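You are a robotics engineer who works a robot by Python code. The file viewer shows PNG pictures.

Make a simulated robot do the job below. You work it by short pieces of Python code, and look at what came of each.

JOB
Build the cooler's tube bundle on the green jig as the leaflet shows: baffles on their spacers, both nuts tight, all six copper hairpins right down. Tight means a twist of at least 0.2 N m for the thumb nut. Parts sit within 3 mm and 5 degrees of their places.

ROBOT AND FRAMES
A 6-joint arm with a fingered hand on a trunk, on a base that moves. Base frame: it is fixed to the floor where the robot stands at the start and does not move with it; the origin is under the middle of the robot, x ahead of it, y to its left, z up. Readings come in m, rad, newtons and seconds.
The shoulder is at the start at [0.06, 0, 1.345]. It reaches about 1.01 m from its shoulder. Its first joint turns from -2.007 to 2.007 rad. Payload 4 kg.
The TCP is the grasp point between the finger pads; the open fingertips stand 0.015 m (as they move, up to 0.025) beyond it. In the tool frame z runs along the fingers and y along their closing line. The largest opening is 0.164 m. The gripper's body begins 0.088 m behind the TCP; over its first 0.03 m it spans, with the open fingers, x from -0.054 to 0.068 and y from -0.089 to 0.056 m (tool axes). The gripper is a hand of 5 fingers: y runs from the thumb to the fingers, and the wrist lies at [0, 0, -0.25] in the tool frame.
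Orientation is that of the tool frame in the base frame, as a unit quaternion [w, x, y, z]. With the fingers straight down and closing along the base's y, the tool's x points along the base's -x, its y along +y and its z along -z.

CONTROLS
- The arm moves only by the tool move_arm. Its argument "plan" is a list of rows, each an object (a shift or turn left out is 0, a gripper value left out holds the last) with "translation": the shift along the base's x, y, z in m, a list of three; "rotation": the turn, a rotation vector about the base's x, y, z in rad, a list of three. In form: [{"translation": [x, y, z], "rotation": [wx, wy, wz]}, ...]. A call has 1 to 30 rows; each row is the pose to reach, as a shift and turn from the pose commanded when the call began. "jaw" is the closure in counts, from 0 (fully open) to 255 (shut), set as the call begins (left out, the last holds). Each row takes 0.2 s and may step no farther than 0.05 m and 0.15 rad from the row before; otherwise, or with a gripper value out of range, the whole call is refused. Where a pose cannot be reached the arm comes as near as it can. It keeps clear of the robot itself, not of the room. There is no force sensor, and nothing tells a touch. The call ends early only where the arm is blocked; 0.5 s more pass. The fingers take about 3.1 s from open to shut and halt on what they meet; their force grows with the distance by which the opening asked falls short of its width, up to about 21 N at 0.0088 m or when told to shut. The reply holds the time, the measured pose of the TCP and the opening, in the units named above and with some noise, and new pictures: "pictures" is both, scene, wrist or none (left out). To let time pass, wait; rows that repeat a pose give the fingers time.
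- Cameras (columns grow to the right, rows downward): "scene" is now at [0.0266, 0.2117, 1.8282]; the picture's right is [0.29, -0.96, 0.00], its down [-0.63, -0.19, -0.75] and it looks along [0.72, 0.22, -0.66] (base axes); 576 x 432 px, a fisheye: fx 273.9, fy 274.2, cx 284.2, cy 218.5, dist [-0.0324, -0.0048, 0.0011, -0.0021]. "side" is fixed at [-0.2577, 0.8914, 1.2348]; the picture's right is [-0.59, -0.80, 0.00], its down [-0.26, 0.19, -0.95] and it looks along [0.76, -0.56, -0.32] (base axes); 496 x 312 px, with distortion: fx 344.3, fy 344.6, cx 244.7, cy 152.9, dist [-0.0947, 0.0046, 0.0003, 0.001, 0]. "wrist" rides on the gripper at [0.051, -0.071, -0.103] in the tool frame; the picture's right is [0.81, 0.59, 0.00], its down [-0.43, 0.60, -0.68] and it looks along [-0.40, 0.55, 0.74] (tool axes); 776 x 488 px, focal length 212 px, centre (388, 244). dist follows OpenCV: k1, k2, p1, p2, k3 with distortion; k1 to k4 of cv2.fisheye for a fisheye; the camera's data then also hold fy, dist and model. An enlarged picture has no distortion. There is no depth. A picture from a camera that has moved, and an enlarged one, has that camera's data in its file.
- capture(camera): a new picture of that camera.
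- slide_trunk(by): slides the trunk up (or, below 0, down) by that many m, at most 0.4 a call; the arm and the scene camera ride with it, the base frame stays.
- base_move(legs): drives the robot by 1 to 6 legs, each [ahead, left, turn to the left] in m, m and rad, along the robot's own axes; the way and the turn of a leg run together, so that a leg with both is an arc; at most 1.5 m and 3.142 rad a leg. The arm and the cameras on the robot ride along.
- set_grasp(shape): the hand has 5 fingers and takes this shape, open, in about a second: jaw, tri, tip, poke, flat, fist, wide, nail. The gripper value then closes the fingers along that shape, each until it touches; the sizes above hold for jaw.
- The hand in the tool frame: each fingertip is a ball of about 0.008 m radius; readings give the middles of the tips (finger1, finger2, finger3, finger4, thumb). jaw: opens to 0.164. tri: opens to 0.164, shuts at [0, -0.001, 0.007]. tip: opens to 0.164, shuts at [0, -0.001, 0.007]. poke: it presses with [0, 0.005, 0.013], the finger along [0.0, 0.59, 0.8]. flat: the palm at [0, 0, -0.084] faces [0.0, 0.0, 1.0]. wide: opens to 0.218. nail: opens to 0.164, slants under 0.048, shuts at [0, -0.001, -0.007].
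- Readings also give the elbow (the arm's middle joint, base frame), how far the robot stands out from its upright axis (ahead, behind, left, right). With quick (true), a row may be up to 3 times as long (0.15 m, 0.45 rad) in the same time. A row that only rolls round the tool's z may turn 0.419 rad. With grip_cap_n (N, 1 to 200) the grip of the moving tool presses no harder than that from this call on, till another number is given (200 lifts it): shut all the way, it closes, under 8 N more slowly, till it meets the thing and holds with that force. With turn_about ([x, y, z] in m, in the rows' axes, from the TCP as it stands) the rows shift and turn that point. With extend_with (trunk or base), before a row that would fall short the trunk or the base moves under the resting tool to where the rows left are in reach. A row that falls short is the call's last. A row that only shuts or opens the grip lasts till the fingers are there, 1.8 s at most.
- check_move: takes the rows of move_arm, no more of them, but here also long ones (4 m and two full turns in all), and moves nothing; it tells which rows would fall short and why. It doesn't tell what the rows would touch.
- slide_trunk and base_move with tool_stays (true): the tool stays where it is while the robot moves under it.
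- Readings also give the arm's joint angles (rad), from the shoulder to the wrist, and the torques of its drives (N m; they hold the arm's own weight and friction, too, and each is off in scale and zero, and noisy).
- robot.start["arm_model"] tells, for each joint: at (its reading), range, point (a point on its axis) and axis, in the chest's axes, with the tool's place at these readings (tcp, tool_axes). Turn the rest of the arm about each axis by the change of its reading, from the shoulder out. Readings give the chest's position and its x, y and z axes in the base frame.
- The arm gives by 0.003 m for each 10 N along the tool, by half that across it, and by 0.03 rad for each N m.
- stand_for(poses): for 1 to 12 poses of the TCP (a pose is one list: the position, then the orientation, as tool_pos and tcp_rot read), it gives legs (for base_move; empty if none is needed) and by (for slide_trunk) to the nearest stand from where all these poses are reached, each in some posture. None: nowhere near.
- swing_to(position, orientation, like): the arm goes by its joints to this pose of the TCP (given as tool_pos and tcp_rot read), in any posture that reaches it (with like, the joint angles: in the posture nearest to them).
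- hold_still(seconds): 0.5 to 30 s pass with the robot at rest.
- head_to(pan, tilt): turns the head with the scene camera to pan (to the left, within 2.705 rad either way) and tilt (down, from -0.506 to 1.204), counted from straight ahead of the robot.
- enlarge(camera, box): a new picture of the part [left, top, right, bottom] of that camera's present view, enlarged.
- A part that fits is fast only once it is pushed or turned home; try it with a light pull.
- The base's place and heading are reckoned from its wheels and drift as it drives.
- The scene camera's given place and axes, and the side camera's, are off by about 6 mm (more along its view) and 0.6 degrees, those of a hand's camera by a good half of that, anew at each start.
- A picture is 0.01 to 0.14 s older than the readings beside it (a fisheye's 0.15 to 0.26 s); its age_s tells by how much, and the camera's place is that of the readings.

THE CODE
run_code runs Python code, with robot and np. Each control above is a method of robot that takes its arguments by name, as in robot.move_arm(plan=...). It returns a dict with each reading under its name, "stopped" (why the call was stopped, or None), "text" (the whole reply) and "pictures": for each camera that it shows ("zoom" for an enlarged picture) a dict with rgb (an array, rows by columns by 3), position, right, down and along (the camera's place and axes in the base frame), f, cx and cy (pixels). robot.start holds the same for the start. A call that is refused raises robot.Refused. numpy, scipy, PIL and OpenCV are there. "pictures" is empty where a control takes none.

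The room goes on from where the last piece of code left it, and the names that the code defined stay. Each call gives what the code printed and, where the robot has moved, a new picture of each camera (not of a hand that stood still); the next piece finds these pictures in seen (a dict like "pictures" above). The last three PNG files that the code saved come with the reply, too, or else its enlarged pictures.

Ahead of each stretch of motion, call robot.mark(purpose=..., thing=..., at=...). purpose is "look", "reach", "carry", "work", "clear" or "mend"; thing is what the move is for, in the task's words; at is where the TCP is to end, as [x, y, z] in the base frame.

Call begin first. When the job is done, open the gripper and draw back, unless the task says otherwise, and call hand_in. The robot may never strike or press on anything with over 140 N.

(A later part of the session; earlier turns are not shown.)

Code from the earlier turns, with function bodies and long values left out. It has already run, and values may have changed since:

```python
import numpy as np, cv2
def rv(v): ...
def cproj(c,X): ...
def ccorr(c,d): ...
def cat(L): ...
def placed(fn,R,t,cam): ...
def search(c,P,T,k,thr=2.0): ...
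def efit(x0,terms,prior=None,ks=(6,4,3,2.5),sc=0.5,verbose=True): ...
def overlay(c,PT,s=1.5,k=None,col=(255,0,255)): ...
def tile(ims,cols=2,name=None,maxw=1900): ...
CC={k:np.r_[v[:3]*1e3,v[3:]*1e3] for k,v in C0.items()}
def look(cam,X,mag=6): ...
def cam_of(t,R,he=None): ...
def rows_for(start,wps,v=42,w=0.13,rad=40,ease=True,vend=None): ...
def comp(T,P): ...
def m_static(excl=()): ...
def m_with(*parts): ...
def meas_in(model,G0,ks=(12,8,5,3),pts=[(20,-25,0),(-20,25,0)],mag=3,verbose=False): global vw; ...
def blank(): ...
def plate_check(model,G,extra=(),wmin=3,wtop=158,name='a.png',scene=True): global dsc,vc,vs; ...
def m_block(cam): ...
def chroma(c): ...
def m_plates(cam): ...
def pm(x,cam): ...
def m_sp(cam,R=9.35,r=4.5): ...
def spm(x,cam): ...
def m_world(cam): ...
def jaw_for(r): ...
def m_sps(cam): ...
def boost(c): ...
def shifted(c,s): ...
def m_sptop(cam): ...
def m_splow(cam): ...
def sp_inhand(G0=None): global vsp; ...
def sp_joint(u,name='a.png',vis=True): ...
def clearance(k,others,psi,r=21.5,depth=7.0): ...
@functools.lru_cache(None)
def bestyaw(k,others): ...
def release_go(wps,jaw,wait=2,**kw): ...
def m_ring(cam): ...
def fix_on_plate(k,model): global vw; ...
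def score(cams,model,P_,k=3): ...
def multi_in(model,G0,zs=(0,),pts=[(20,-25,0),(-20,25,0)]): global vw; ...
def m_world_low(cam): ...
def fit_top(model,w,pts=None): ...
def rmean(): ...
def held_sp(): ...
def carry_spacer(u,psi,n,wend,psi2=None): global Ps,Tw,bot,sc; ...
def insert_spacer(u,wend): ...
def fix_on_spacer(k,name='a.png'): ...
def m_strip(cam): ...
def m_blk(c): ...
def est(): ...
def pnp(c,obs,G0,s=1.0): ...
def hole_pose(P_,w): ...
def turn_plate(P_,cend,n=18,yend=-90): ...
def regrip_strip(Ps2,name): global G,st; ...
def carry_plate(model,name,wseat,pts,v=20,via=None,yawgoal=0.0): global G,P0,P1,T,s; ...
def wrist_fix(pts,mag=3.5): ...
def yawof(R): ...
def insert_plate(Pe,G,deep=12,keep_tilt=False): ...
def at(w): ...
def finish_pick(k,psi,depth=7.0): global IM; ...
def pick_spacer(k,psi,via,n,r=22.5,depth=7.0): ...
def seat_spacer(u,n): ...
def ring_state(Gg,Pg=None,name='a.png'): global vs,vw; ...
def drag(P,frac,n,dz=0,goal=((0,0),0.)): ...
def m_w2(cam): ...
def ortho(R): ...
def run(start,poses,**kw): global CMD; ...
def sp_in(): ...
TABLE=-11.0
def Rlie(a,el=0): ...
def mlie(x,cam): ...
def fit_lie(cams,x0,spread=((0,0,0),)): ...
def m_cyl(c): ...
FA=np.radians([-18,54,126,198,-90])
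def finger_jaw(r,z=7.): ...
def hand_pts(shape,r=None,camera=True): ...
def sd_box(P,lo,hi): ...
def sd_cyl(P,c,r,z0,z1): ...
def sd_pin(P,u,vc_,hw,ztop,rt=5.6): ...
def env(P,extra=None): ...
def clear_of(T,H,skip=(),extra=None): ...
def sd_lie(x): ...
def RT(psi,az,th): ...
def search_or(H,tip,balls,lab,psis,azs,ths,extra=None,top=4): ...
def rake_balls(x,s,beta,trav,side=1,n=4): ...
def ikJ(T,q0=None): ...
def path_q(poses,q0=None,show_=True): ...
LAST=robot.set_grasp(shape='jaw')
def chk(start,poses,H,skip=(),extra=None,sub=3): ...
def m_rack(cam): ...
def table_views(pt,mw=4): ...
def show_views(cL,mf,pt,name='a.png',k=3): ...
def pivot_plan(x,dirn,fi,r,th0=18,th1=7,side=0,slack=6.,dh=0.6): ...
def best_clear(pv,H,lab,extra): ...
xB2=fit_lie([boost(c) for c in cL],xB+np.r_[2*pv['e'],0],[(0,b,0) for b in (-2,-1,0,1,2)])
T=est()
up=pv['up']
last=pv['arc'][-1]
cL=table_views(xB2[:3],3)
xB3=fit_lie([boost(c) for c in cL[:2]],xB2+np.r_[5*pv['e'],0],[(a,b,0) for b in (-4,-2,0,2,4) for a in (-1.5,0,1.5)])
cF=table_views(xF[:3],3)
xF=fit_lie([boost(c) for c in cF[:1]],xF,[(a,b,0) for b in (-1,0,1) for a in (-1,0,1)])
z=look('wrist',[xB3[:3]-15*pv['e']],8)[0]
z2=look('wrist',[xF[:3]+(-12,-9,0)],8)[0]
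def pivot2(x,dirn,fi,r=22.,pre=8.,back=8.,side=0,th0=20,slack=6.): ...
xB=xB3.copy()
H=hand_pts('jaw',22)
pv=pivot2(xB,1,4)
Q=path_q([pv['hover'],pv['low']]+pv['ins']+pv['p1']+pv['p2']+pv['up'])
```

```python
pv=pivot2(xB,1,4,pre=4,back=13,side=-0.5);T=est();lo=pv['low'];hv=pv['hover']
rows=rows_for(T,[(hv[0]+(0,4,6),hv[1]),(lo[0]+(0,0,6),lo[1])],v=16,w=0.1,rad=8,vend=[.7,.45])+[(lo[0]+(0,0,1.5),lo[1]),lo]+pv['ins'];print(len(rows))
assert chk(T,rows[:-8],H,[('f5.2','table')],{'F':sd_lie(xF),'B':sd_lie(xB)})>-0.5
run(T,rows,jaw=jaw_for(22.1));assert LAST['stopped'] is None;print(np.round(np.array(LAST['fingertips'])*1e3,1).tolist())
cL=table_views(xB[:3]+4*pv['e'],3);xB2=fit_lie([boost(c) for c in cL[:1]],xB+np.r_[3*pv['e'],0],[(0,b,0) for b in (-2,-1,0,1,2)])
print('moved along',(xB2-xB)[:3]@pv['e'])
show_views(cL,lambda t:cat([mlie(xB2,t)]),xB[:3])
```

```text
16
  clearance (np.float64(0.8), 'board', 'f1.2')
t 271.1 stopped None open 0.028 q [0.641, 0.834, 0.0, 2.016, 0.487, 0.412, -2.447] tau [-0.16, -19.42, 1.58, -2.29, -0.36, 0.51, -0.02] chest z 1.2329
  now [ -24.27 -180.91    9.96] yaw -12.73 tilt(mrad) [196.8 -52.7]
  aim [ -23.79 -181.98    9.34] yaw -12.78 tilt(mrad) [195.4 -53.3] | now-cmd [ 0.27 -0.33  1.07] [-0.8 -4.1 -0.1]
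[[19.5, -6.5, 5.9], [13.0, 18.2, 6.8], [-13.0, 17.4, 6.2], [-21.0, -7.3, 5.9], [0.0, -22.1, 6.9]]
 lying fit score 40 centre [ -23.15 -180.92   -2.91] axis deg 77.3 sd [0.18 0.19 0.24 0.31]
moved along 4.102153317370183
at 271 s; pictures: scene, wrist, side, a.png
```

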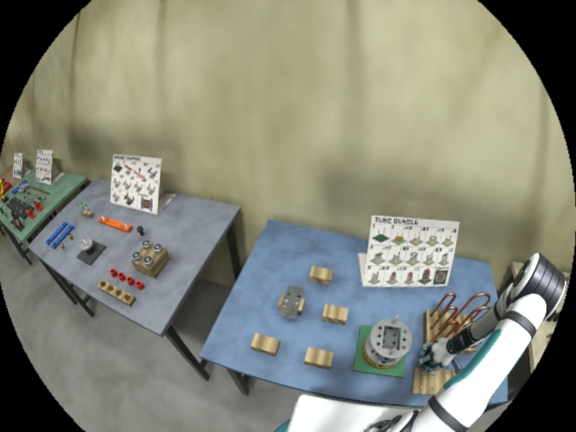

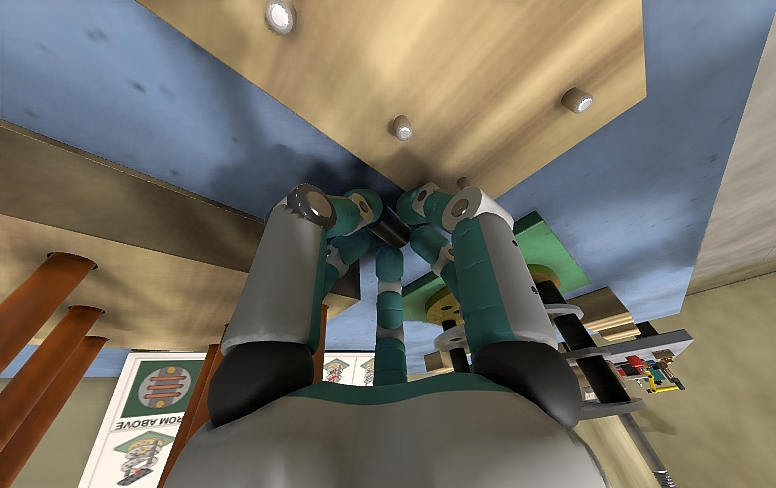

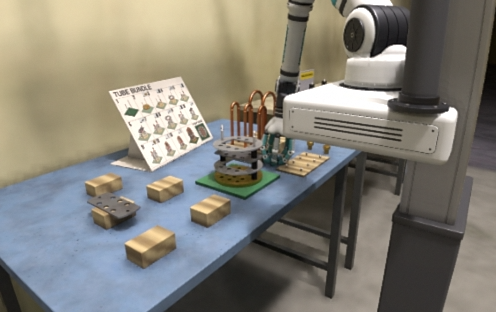

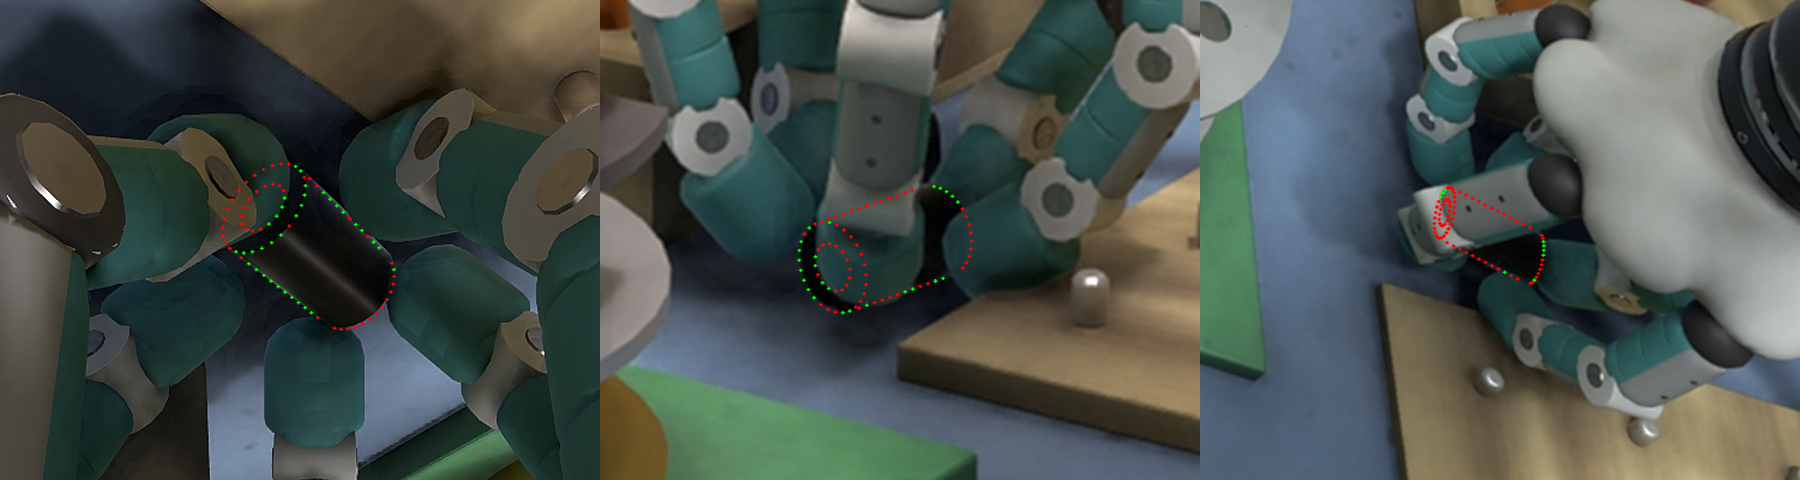

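```python
def m_full(x,cam): return placed(m_cyl,Rlie(x[3]*1e-2,x[4]*1e-2),np.array(x[:3],float),cam)
def fit_full(x0,mag=5,spread=((0,0),),name='a.png',sig=(3,3,3,6,10),use_side=False):
    x0=np.array(x0,float);v=look('wrist',[x0[:3]],mag)[0];T=est();c=boost(dict(v,**cam_of(*T)));best=None;cams=[c]
    cs=boost(ccorr(look('side',[x0[:3]],8)[0],CC['side']))
    if use_side: cams.append(cs)
    for dz,de in spread:
        x,sd=efit(x0+(0,0,dz,0,de),[((lambda x,c=c_:c),m_full) for c_ in cams],prior=lambda x:(x-x0)/np.array(sig),ks=(16,10,6,4,3),verbose=False);s=0
        for c_ in cams:
            P_,T_=m_full(x,c_['t']);q,n,ok,w=search(c_,P_,T_,3);s+=(ok&(np.abs(((cproj(c_,P_)-q)*n).sum(1))<1.2)).sum()
        if best is None or s>best[0]: best=(s,x,sd)
    s,x,sd=best;R=Rlie(x[3]*1e-2,x[4]*1e-2);print(' score',s,'centre',np.round(x[:3],2),'az',round(np.degrees(x[3]*1e-2),1),'el',round(np.degrees(x[4]*1e-2),1),'sd',np.round(sd,2))
    ft=np.array(LAST['fingertips'])*1e3;P=(T[0]+ft@T[1].T-x[:3])@R
    print(' tips in spacer frame (down, side, axial)',np.round(P,1).tolist(),'dist',np.round(sd_cyl(P,(0,0),9.25,-15,15),1))
    a=overlay(dict(c,rgb=c['rgb'].astype(np.uint8)),m_full(x,c['t']),1,k=3);b_=overlay(dict(cs,rgb=cs['rgb'].astype(np.uint8)),m_full(x,cs['t']),1.55,k=3);tile([a,b_],2,name);return x
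x5=fit_full(np.r_[xB2,0],spread=((0,0),(1,0),(-1,0)),sig=(2,2,2,4,.3))
```

```text
score 45 centre [ -22.59 -180.39   -3.73] az 77.3 el -0.3 sd [0.15 0.18 0.19 0.23 0.23]
 tips in spacer frame (down, side, axial) [[-5.8, 20.1, -7.1], [-10.1, 13.6, 17.3], [-10.8, -12.4, 16.3], [-6.0, -20.4, -7.9], [-1.8, 0.6, -22.2]] dist [11.7  8.   7.3 12.   7.2]
at 271 s; pictures: a.png
```

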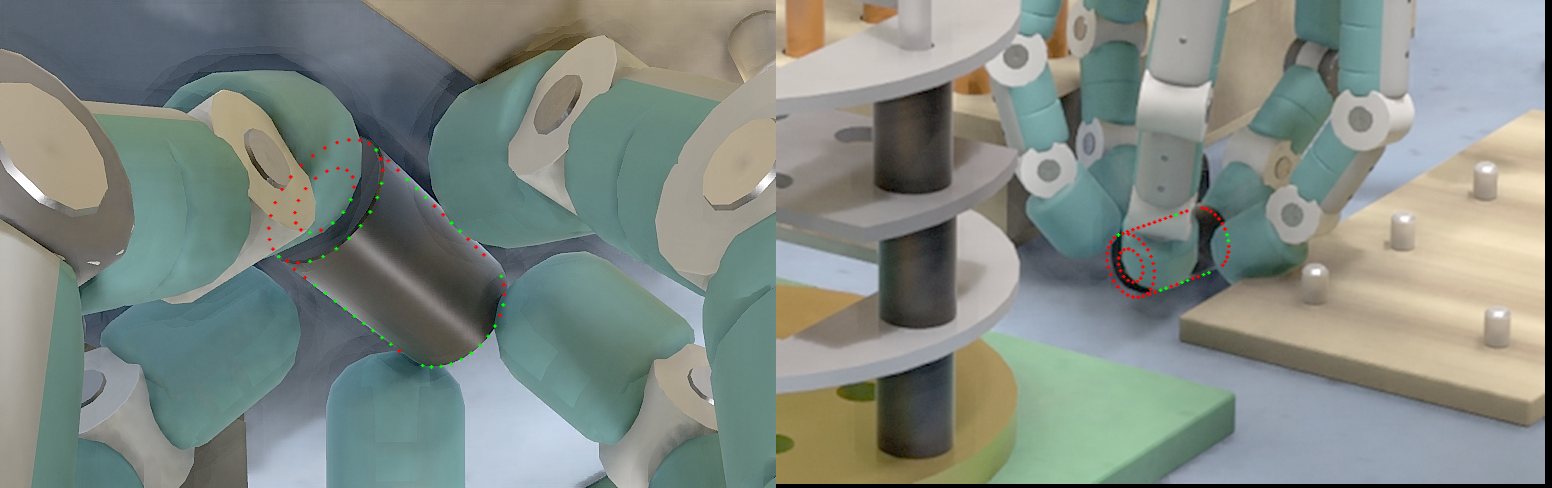

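```python
T=est();adj=lambda P_:(P_[0]+(0,0,-0.6),P_[1])
run(T,[adj(pv['ins'][-1])]*1+[adj(P_) for P_ in pv['p1']],jaw=jaw_for(20.4),grip_cap_n=3);assert LAST['stopped'] is None
print(np.round(np.array(LAST['fingertips'])*1e3,1).tolist())
T=est();tb=T[0]+T[1]@np.array([0,-22.2,6.6]);F=np.radians(41);c5=tb+21.3*(pv['e']*np.cos(F)+(0,0,-np.sin(F)))
x5=fit_full(np.r_[c5,xB[3],-F*100],spread=((0,0),(0,10),(0,-10),(-2,20),(2,0)),use_side=True)
```

```text
t 273.4 stopped None open 0.0268 q [0.257, 0.838, 0.0, 2.114, -1.255, 0.485, -0.393] tau [-0.89, -19.14, 1.75, -2.76, -0.27, 0.68, -0.03] chest z 1.2349
  now [ -22.78 -174.74   15.23] yaw -12.80 tilt(mrad) [-450.8   93.1]
  aim [ -22.57 -177.21   15.16] yaw -12.95 tilt(mrad) [-453.7   95. ] | now-cmd [0.71 0.96 0.59] [ 1.1 -4.9  4.8]
[[16.0, -6.1, 4.3], [11.6, 13.9, 5.0], [-11.1, 14.1, 5.8], [-17.8, -6.8, 4.0], [0.6, -19.2, 6.4]]
 score 49 centre [ -24.57 -182.39    5.13] az 79.4 el -38.7 sd [0.08 0.19 0.09 0.97 1.07]
 tips in spacer frame (down, side, axial) [[-6.0, 15.3, -6.5], [-9.5, 10.1, 13.0], [-8.3, -12.6, 12.6], [-5.6, -18.5, -8.4], [-0.9, 0.4, -19.4]] dist [ 7.2  4.6  5.8 10.   4.4]
at 273 s; pictures: scene, wrist, side, a.png
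```

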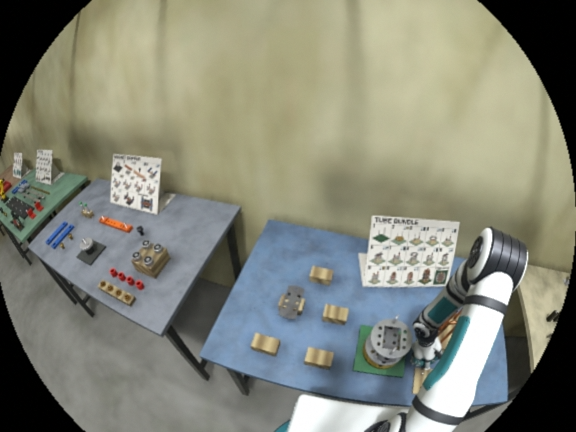

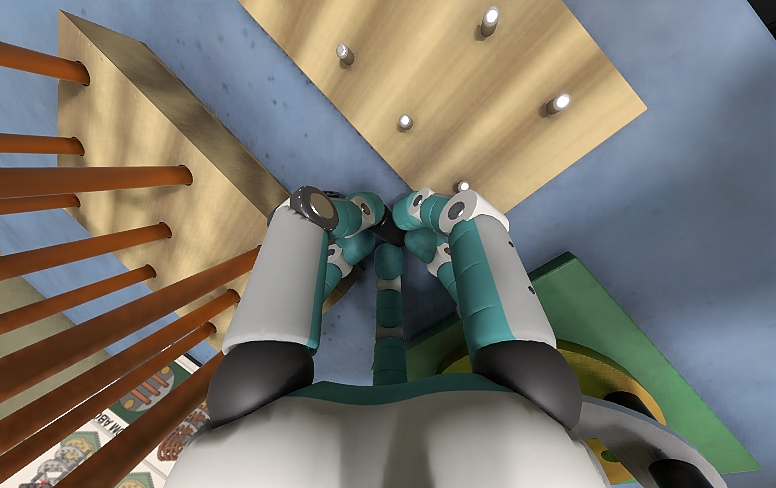

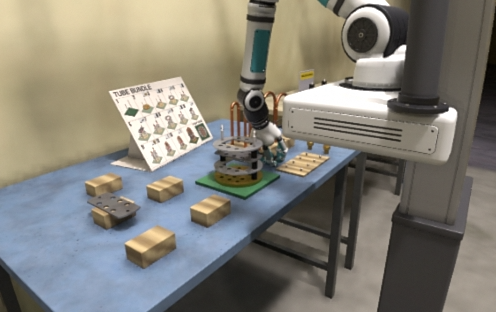

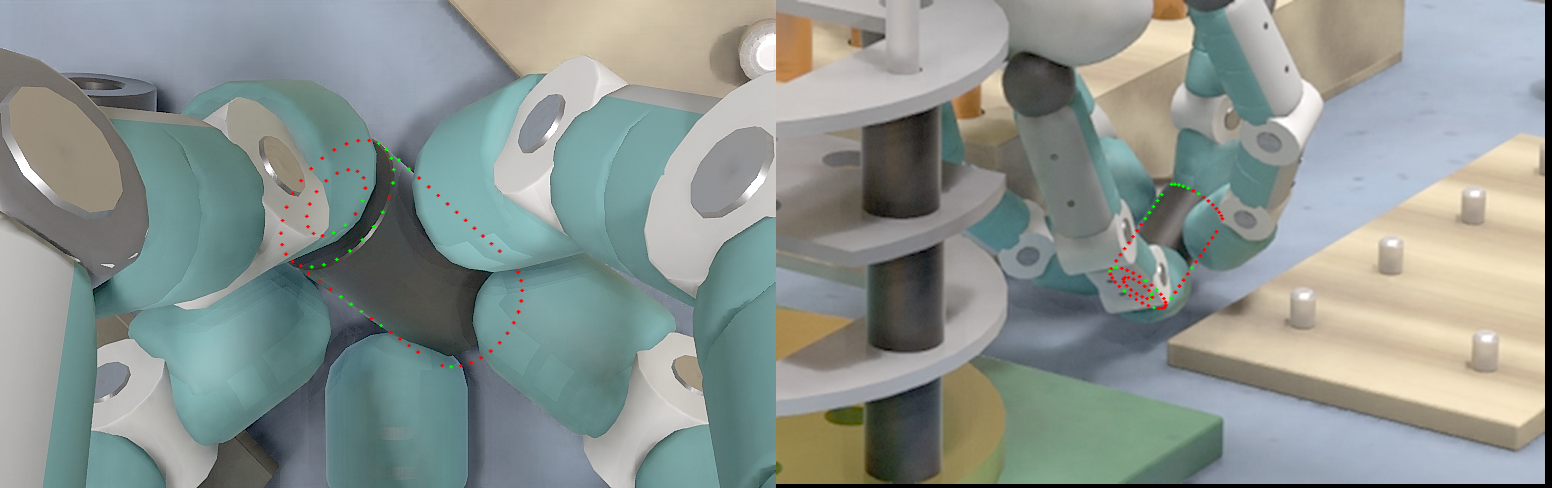

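```python
def phase2(x5,psi,e,fi,r,phi0,th0,slack=6.,side=0):
    T=est();tj=np.array([r*np.cos(FA[fi]),r*np.sin(FA[fi]),6.6]);b0=T[0]+T[1]@tj;L=36.3;Rr=9.2;bk=np.degrees(np.arctan2(e[1],e[0]))+180
    X=lambda f:-L*np.cos(np.radians(f))+Rr*np.sin(np.radians(f));Hh=lambda f:L*np.sin(np.radians(f))+Rr*np.cos(np.radians(f))
    print(' ball height',b0[2]-TABLE,'nominal',Hh(phi0));d0=b0[2]-TABLE-Hh(phi0);rows=[]
    def pose(xx,hh,th):
        R=rv(np.radians(side)*e)@RT(psi,bk,th);p=b0+xx*e;p[2]=TABLE+hh;return p-R@tj,R
    for f in np.r_[np.linspace(phi0,62,6)[1:],68,75,82,90]:
        k=(f-phi0)/(90-phi0);rows.append(pose(X(f)-X(phi0)+slack*min(1,k*1.8),Hh(f)+d0*max(0,1-3*k)-0.2*min(1,3*k)+2.2*max(0,k-.6)/.4,-(th0+(6-th0)*k)))
    xe=X(90)-X(phi0)+slack;end=b0+xe*e;end[2]=TABLE
    return rows+[pose(xe,L+6,-5),pose(xe,L+13,-3)],end
th_now=np.degrees(np.arccos(-est()[1][2,2]));rows,end=phase2(x5,pv['psi'],pv['e'],4,20.4,39,th_now,side=-0.5);print(th_now,end)
chk(est(),rows,hand_pts('jaw',20.4));path_q(rows)
run(est(),rows);assert LAST['stopped'] is None;print(np.round(np.array(LAST['fingertips'])*1e3,1).tolist())
cL=table_views(end+(0,0,15),3)
show_views(cL,lambda t:placed(m_sp,np.eye(3),end+(0,0,30),t),end+(0,0,15),k=None)
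```

```text
ball height 29.37187101721618 nominal 29.994073040513225
26.557474471187096 [ -18.9707 -161.1803  -11.    ]
  clearance (np.float64(3.5), 'rack', 'f4.1')
  q end [ 0.4   0.7   0.    2.15 -0.18  0.28 -1.58] max step [0.02 0.02 0.   0.01 0.21 0.03 0.22] min [ 2.11 -1.25  0.26 -1.58] max [ 2.15 -0.18  0.48 -0.39]
t 276.1 stopped None open 0.0232 q [0.403, 0.693, 0.0, 2.155, -0.185, 0.281, -1.571] tau [-0.22, -18.86, 1.67, -4.03, -0.11, 0.16, -0.1] chest z 1.2349
  now [ -16.15 -139.17   43.25] yaw -12.80 tilt(mrad) [-53.7   4.5]
  aim [ -14.42 -140.97   43.82] yaw -12.84 tilt(mrad) [-53.    3.1] | now-cmd [-0.83  0.3  -0.06] [-2.7 -3.2  1.1]
[[18.7, -6.5, 7.2], [12.0, 16.2, 7.5], [-12.1, 15.6, 7.0], [-19.0, -6.6, 6.7], [-0.5, -19.8, 6.7]]
at 276 s; pictures: scene, wrist, side, a.png
```

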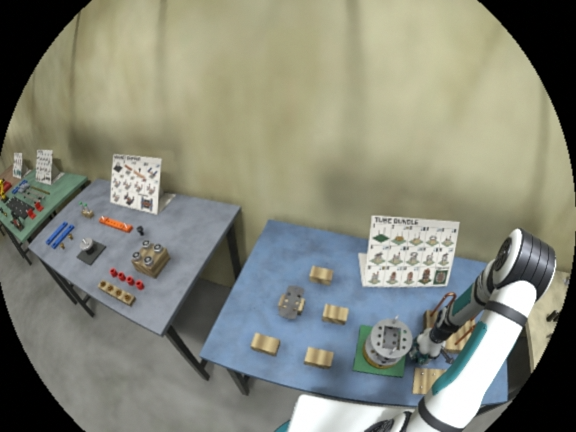

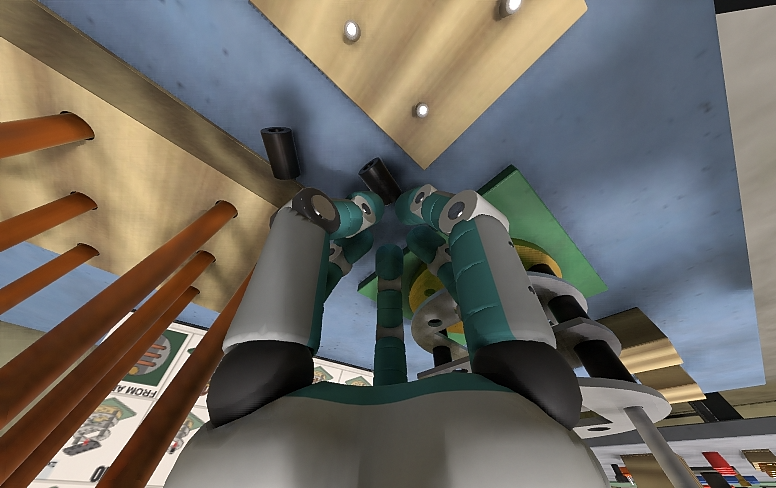

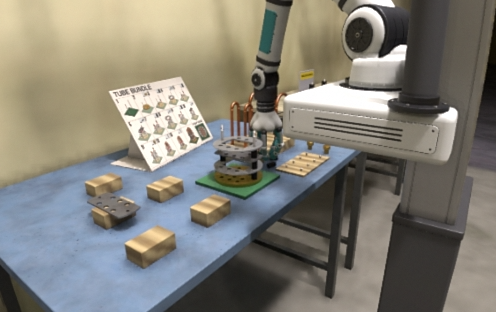

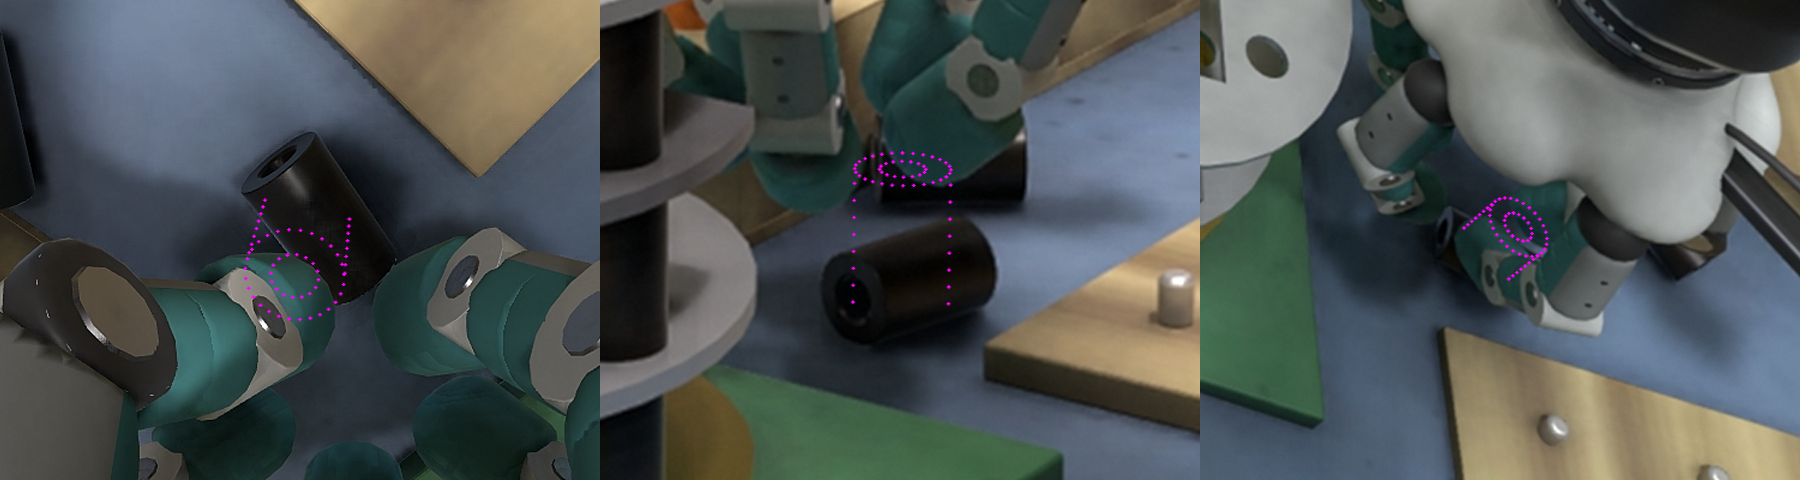

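```python
xB=fit_lie([boost(c) for c in cL[:2]],[-19,-166,-2.2,128],[(a,b,c) for b in (-5,0,5) for a in (-3,0,3) for c in (-6,6)])
show_views(cL,lambda t:cat([mlie(xB,t)]),xB[:3])
TABLE=-11.3
PH=[0,15,30,42,55,62,68];GA=[12,12.5,14,17,21,24.5,28];RA=[20.3,20,19.3,18.3,17.3,16.3,15.5]
def pivot3(x,dirn,fi,pre=3.,back=0.,side=0,th0=18):
    a=x[3]*1e-2+(0 if dirn>0 else np.pi);e=np.array([np.cos(a),np.sin(a),0]);A=np.array([x[0],x[1],TABLE])+15*e
    bk=np.degrees(a)+180;psi=(bk-(180-np.degrees(FA[fi]))+180)%360-180;L=36.3;Rr=9.15
    def pose(xx,hh,th,r):
        tj=np.array([r*np.cos(FA[fi]),r*np.sin(FA[fi]),6.6]);R=rv(np.radians(side)*e)@RT(psi,bk,th);return A+xx*e+(0,0,hh)-R@tj,R
    h0=Rr+0.1;hover=pose(-L-5,Rr+22,th0,22);low=pose(-L-5,h0,th0,22)
    ins=[pose(-L-2,h0,th0,22),pose(-L+1,h0,th0,22)]+[pose(-L+1+(pre-1)*min(1,k*1.3),h0,th0+(12-th0)*k,22) for k in(.5,1)]
    def at(f):
        F=np.radians(f);Le=L-min(1.8,f/4);return pose(-Le*np.cos(F)+Rr*np.sin(F)+pre-back*min(1,f/36),Le*np.sin(F)+Rr*np.cos(F)+0.6*np.sin(F),np.interp(f,PH,GA)-f,np.interp(f,PH,RA) if f>0 else 22)
    return dict(psi=psi,hover=hover,low=low,ins=ins,at=at,end=A+(Rr+pre-back)*e,e=e,fi=fi)
def eval3(pv):
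    sk=[(f"f{pv['fi']+1}.2",'table')];ex={'F':sd_lie(xF)} if xF is not None else None
    return [min(clear_of(T_,hand_pts('jaw',22),sk,ex) for T_ in [pv['hover'],pv['low']]+pv['ins'])]+[min(clear_of(pv['at'](f),hand_pts('jaw',np.interp(f,PH,RA)),sk,ex) for f in fs) for fs in ((6,18,30),(42,55,68))]+[clear_of(pv['at'](68),hand_pts('jaw',24),sk,ex)]
for dirn,fi,back in ((-1,1,0),(-1,1,6),(-1,1,-6),(1,4,35),(1,4,45)):
    pv=pivot3(xB,dirn,fi,back=back);print(dirn,back,round(pv['psi']),np.round(pv['end'],1),[(float(a),b,c) for a,b,c in eval3(pv)])
```

```text
lying fit score 126 centre [ -21.9  -159.31   -3.09] axis deg 75.2 sd [0.03 0.02 0.05 0.27]
-1 0 -51 [ -28.8 -185.6  -11.3] [(-8.4, 'stack', 'palm'), (-0.1, 'rack', 'f3.1'), (3.0, 'pegs', 'f5.1'), (-2.8, 'pegs', 'f5.1')]
-1 6 -51 [ -27.3 -179.8  -11.3] [(-8.4, 'stack', 'palm'), (0.7, 'rack', 'f3.1'), (3.4, 'F', 'f4.1'), (-2.4, 'pegs', 'f5.1')]
-1 -6 -51 [ -30.4 -191.4  -11.3] [(-8.4, 'stack', 'palm'), (-0.2, 'rack', 'f3.1'), (2.8, 'board', 'f5.2'), (-2.4, 'pegs', 'f5.1')]
1 35 -15 [ -23.9 -166.9  -11.3] [(-2.3, 'rack', 'f4.1'), (0.8, 'rack', 'f4.1'), (-31.0, 'stack', 'palm'), (-31.0, 'stack', 'palm')]
1 45 -15 [ -26.5 -176.6  -11.3] [(-2.3, 'rack', 'f4.1'), (1.1, 'rack', 'f4.1'), (-22.3, 'stack', 'wrist'), (-22.3, 'stack', 'wrist')]
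at 276 s; pictures: a.png
```

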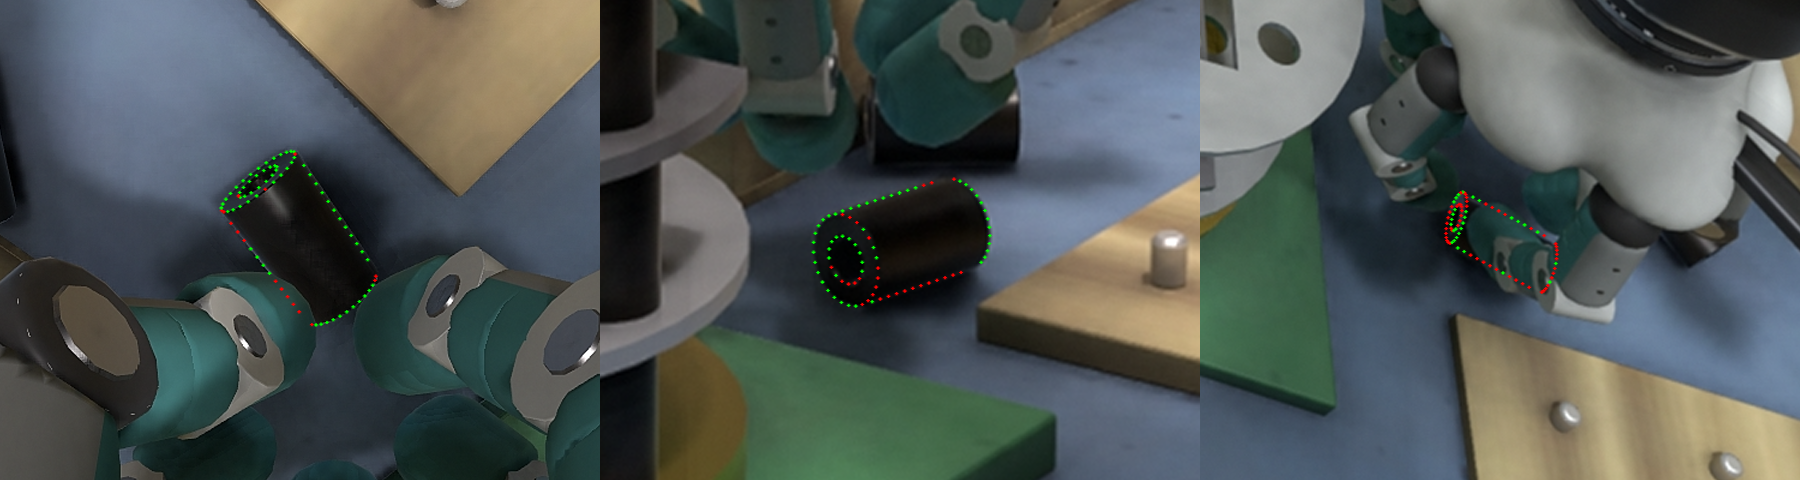

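```python
GA[0]=11.5;xB[2]=-2.2
pv=pivot3(xB,-1,1,pre=0,back=3);P0_=pv['at'](0);ex={'F':sd_lie(xF),'B':sd_lie(xB)};sk=[('f2.2','table')]
print([clear_of((P0_[0]+(0,0,z),P0_[1]),hand_pts('jaw',25.5),sk,ex) for z in (25,12,0)])
print([(f,clear_of(pv['at'](f),hand_pts('jaw',np.interp(f,PH,RA)),sk,{'F':sd_lie(xF)})) for f in (6,20,36,52,68)],clear_of(pv['at'](68),hand_pts('jaw',21),sk,{'F':sd_lie(xF)}))
T=est();rows=rows_for(T,[(P0_[0]+(0,0,27),P0_[1])],v=12,w=0.13,rad=8,vend=[.7,.4]);print(len(rows))
assert chk(T,rows,hand_pts('jaw',25.5),sk,ex)>0;path_q(rows+[P0_]+[pv['at'](f) for f in range(6,69,6)])
run(T,rows,jaw=jaw_for(25.5));assert LAST['stopped'] is None
cL=table_views(xB[:3],4);x_=fit_lie([boost(c) for c in cL[:2]],xB,[(a,b,0) for b in (-1,0,1) for a in (-1,0,1)])
show_views(cL,lambda t:cat([mlie(x_,t)]),xB[:3])
```

```text
[(np.float64(9.3), 'stack', 'f2.0'), (np.float64(1.6), 'B', 'f2.2'), (np.float64(0.5), 'board', 'f1.2')]
[(6, (np.float64(4.8), 'board', 'f1.2')), (20, (np.float64(1.3), 'rack', 'f3.1')), (36, (np.float64(4.0), 'rack', 'f3.1')), (52, (np.float64(4.3), 'board', 'f5.2')), (68, (np.float64(3.4), 'F', 'f4.1'))] (np.float64(-0.6), 'F', 'f4.1')
7
  clearance (np.float64(2.4), 'stack', 'f2.1')
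  q end [ 0.85  1.   -0.    1.8   0.73  0.91 -2.15] max step [0.06 0.08 0.   0.04 0.41 0.09 0.46] min [ 1.8  -0.79  0.24 -2.15] max [ 2.15  0.73  0.91 -0.28]
t 277.9 stopped None open 0.0332 q [0.36, 0.724, 0.0, 2.149, -0.682, 0.318, -0.386] tau [-0.53, -19.19, 1.31, -3.71, -0.2, 0.34, -0.11] chest z 1.2349
  now [ -22.31 -156.01   35.15] yaw -50.82 tilt(mrad) [-191.6   53.5]
  aim [ -21.63 -158.29   35.7 ] yaw -50.78 tilt(mrad) [-194.1   51.2] | now-cmd [ 0.09  0.87 -0.09] [-2.  -0.2 -0.3]
 lying fit score 105 centre [ -22.78 -158.52   -2.86] axis deg 76.8 sd [0.06 0.04 0.08 0.36]
at 278 s; pictures: scene, wrist, side, a.png
```

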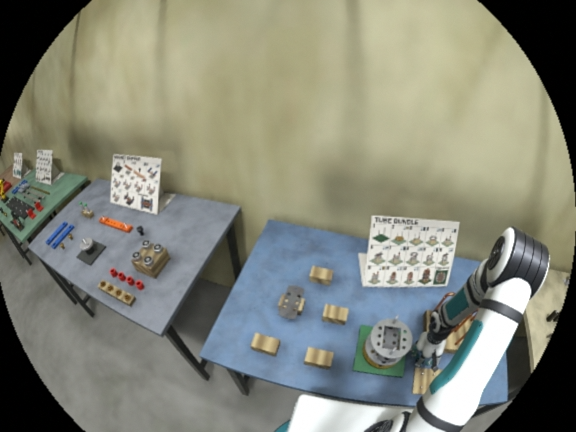

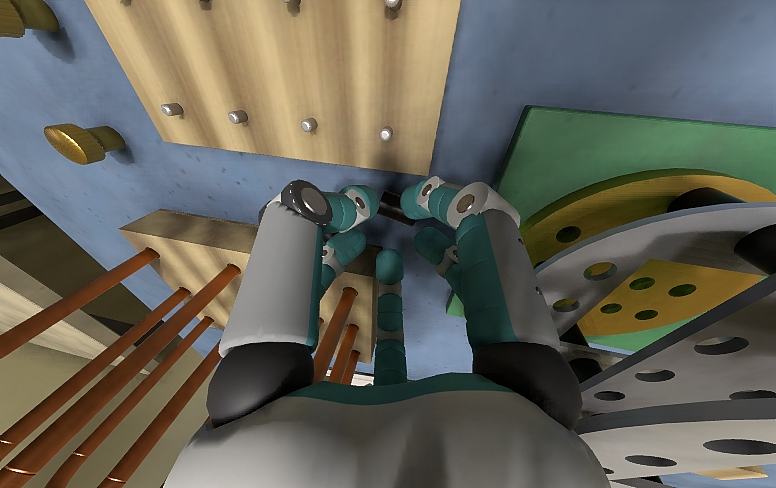

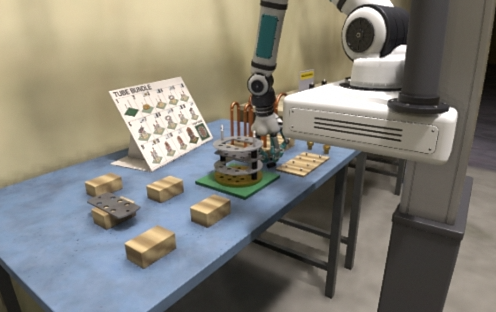

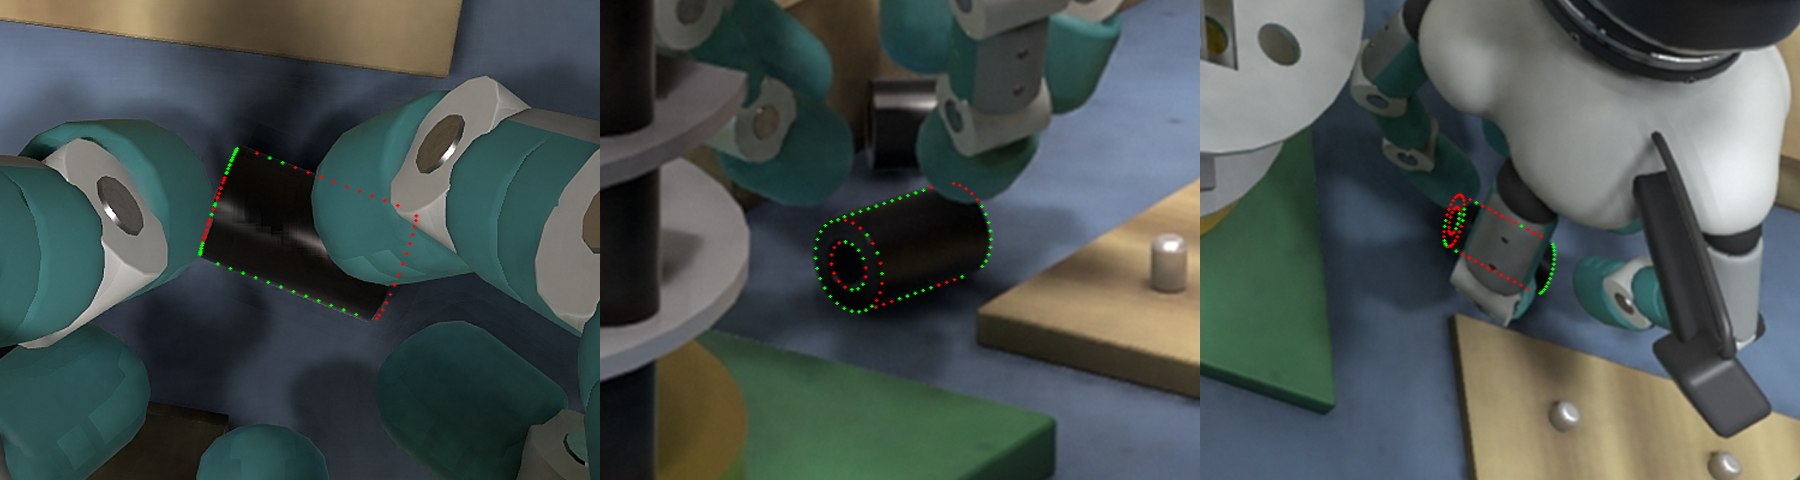

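```python
xB=np.array([-22.4,-158.9,-2.2,(xB[3]+x_[3])/2]);pv=pivot3(xB,-1,1,pre=0,back=3);P0_=pv['at'](0);T=est()
run(T,[(P0_[0]+(0,0,z),P0_[1]) for z in (22,13,5,1,-0.3)]);assert LAST['stopped'] is None
T=est();run(T,[T,T]+[pv['at'](f) for f in (2,6,12,18,24,30,36)],jaw=jaw_for(20.4),grip_cap_n=3);assert LAST['stopped'] is None
def check3(pv,f,x):
    print(np.round(np.array(LAST['fingertips'])*1e3,1).tolist())
    T=est();tb=T[0]+T[1]@(np.array(LAST['fingertips'][pv['fi']])*1e3);F=np.radians(f);c5=tb+19.5*(pv['e']*np.cos(F)+(0,0,-np.sin(F)))
    x5=fit_full(np.r_[c5,np.arctan2(pv['e'][1],pv['e'][0])*100,-F*100],spread=((0,0),(0,10),(0,-10),(-2,20),(2,0)),use_side=True)
    el=-x5[4]*1e-2;print(' lowest point',x5[2]-15*np.sin(el)-9.15*np.cos(el));return x5
x5=check3(pv,36,xB)
```

```text
t 279.2 stopped None open 0.0337 q [0.36, 0.801, 0.0, 2.119, -0.789, 0.281, -0.291] tau [-0.54, -18.38, 1.81, -2.86, -0.19, 0.34, -0.11] chest z 1.235
  now [ -22.57 -156.96    7.31] yaw -49.90 tilt(mrad) [-191.9   52.1]
  aim [ -22.14 -157.87    8.4 ] yaw -49.97 tilt(mrad) [-194.8   48.5] | now-cmd [ 0.41 -0.55 -0.61] [-1.5  1.5  1.6]
t 281.9 stopped None open 0.0276 q [0.693, 0.852, 0.0, 1.991, 0.653, 0.553, -1.995] tau [-0.37, -21.31, 1.75, -3.14, -0.1, 0.51, -0.02] chest z 1.2332
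  now [ -25.27 -167.38   16.61] yaw -49.92 tilt(mrad) [347.7 -91. ]
  aim [ -24.67 -168.01   16.33] yaw -49.97 tilt(mrad) [347.2 -86.4] | now-cmd [ 0.22 -0.83  0.76] [-4.  -7.1 -1.1]
[[17.2, -5.9, 5.4], [12.3, 15.4, 5.0], [-11.5, 14.4, 4.1], [-18.4, -5.9, 4.7], [-1.0, -20.3, 4.9]]
 score 75 centre [ -23.14 -161.65    5.96] az -106.0 el -38.4 sd [0.06 0.05 0.06 0.65 0.61]
 tips in spacer frame (down, side, axial) [[-5.8, -17.3, -4.3], [-1.4, -1.3, -18.5], [-6.4, 17.9, -5.2], [-12.3, 12.2, 14.6], [-13.0, -10.3, 16.7]] dist [9.  3.5 9.7 8.1 7.5]
 lowest point -10.533723764513228
at 282 s; pictures: scene, wrist, side, a.png
```

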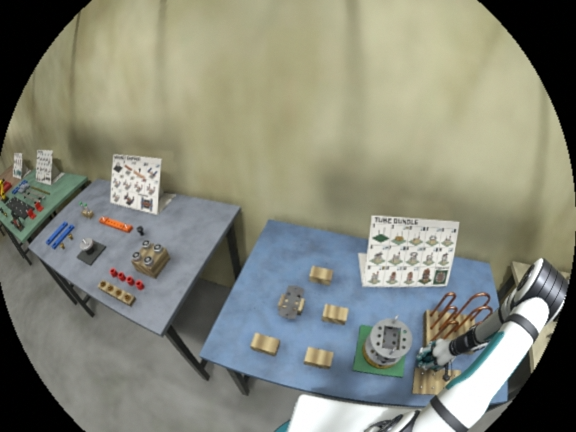

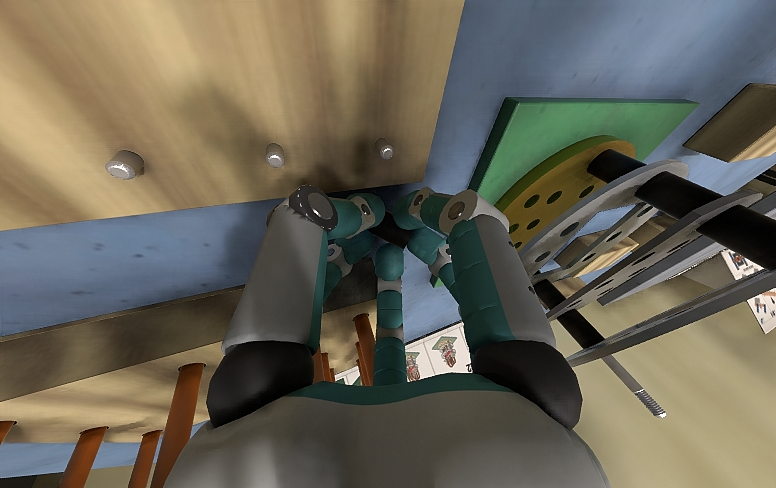

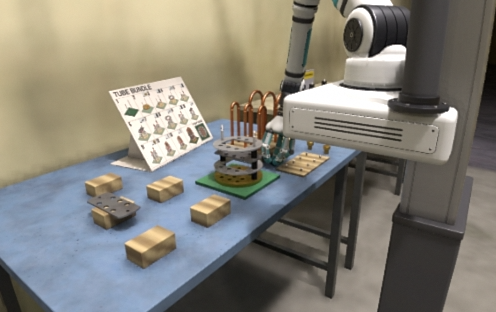

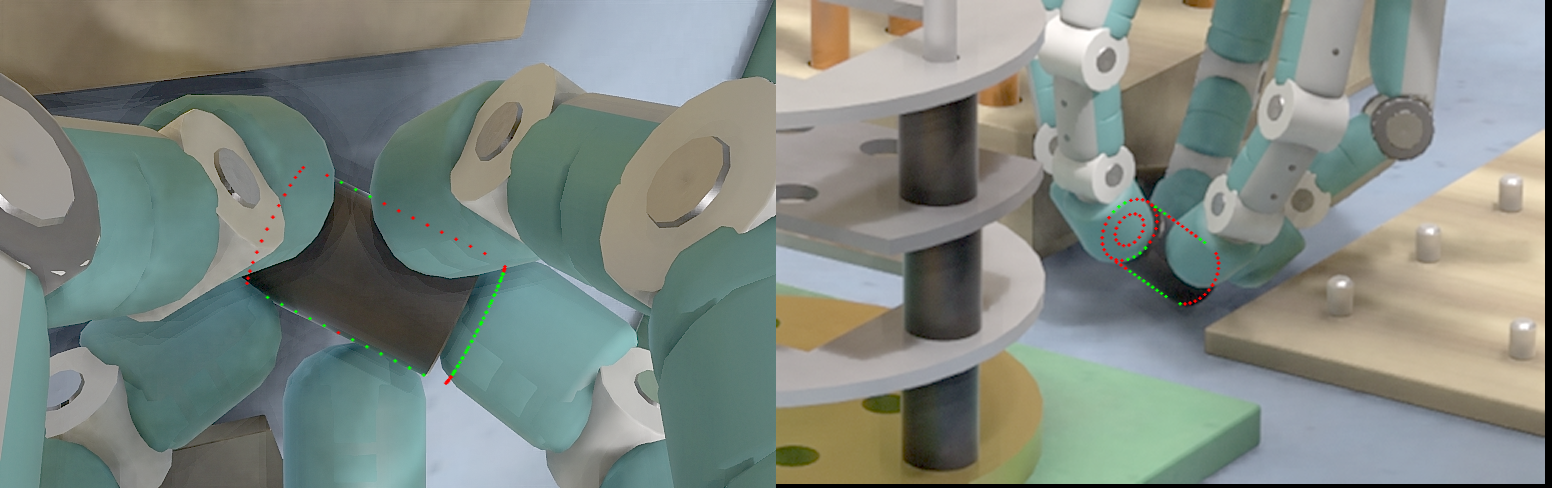

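```python
T=est();run(T,[T]+[pv['at'](f) for f in (39,43,47,51,54)],jaw=jaw_for(18.0));assert LAST['stopped'] is None
x5=check3(pv,55,xB)
```

```text
t 283.6 stopped None open 0.0251 q [0.803, 0.942, 0.0, 1.873, 0.712, 0.796, -2.129] tau [0.63, -22.09, 1.55, -3.98, -0.04, 0.86, -0.02] chest z 1.2333
  now [ -28.13 -174.5    17.62] yaw -49.90 tilt(mrad) [ 564.  -140.2]
  aim [ -26.57 -175.66   18.45] yaw -49.97 tilt(mrad) [ 564.1 -140.4] | now-cmd [-0.69 -0.33 -0.33] [-4.7 -2.4 -0.7]
[[15.6, -5.9, 5.0], [9.9, 15.1, 4.7], [-9.5, 13.1, 4.4], [-17.6, -5.7, 6.4], [-0.1, -18.2, 6.0]]
 score 82 centre [ -25.4  -168.76    7.41] az -103.0 el -56.1 sd [0.05 0.04 0.04 0.54 0.39]
 tips in spacer frame (down, side, axial) [[-5.4, -15.5, -7.5], [-0.7, 1.6, -20.1], [-6.2, 15.9, -8.0], [-12.0, 11.2, 11.1], [-12.0, -10.3, 10.6]] dist [7.2 5.1 7.8 7.2 6.6]
 lowest point -10.146466432309204
at 284 s; pictures: scene, wrist, side, a.png
```

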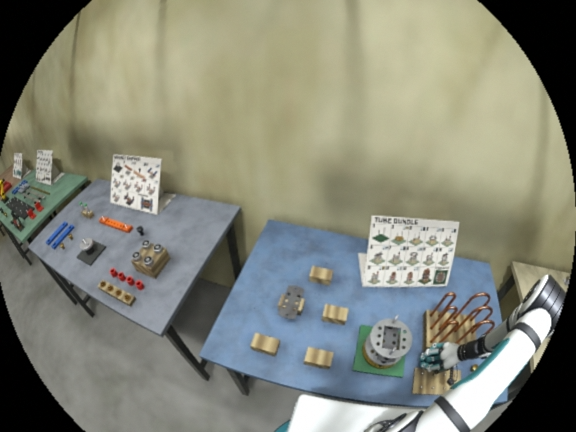

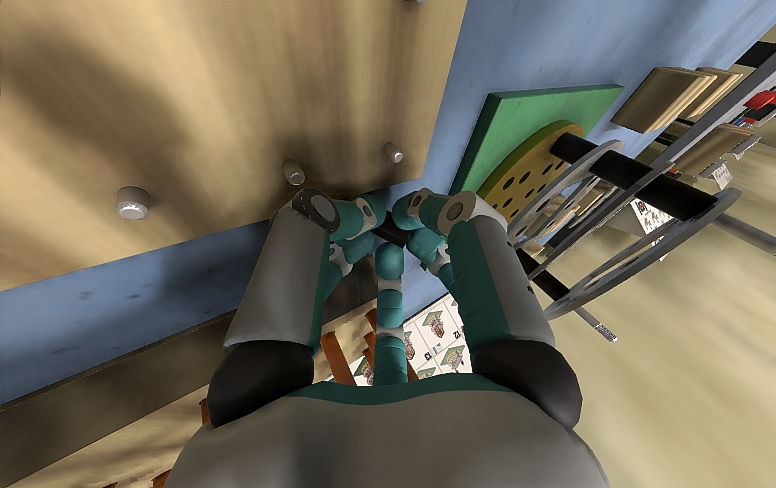

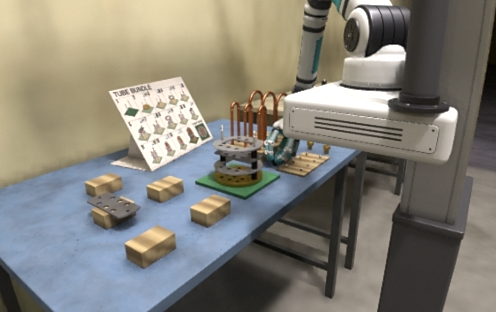

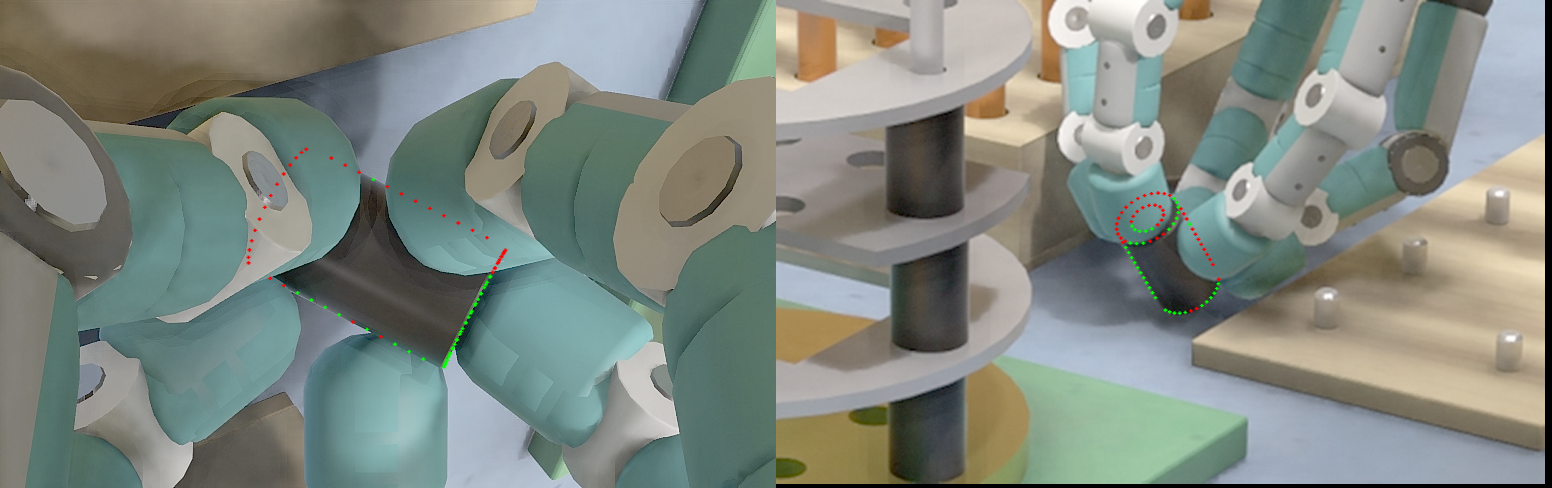

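```python
T=est();run(T,[T]+[pv['at'](f) for f in (57,61,65,68)],jaw=jaw_for(16.0));assert LAST['stopped'] is None
x5=check3(pv,69,xB)
```

```text
t 285.1 stopped None open 0.0253 q [0.855, 1.009, 0.0, 1.787, 0.714, 0.935, -2.159] tau [-0.66, -23.57, 1.84, -3.38, 0.14, 0.96, -0.08] chest z 1.2339
  now [ -29.8  -181.44   19.94] yaw -49.95 tilt(mrad) [ 683.2 -166.1]
  aim [ -28.12 -181.88   19.76] yaw -49.97 tilt(mrad) [ 677.5 -168.6] | now-cmd [-0.79 -1.07  0.69] [ 1.3  0.3 -0.6]
[[15.6, -5.9, 5.0], [9.9, 15.1, 4.7], [-9.5, 13.1, 4.4], [-17.6, -5.7, 6.4], [-0.1, -18.2, 6.0]]
 score 64 centre [ -27.06 -174.03    9.83] az -101.3 el -62.4 sd [0.06 0.05 0.05 0.68 0.44]
 tips in spacer frame (down, side, axial) [[-4.7, -15.2, -7.7], [-0.5, 2.2, -20.0], [-6.3, 16.2, -7.8], [-11.8, 11.1, 11.4], [-11.3, -10.4, 10.6]] dist [6.7 5.  8.1 7.  6.1]
 lowest point -7.706867852753462
at 285 s; pictures: scene, wrist, side, a.png
```

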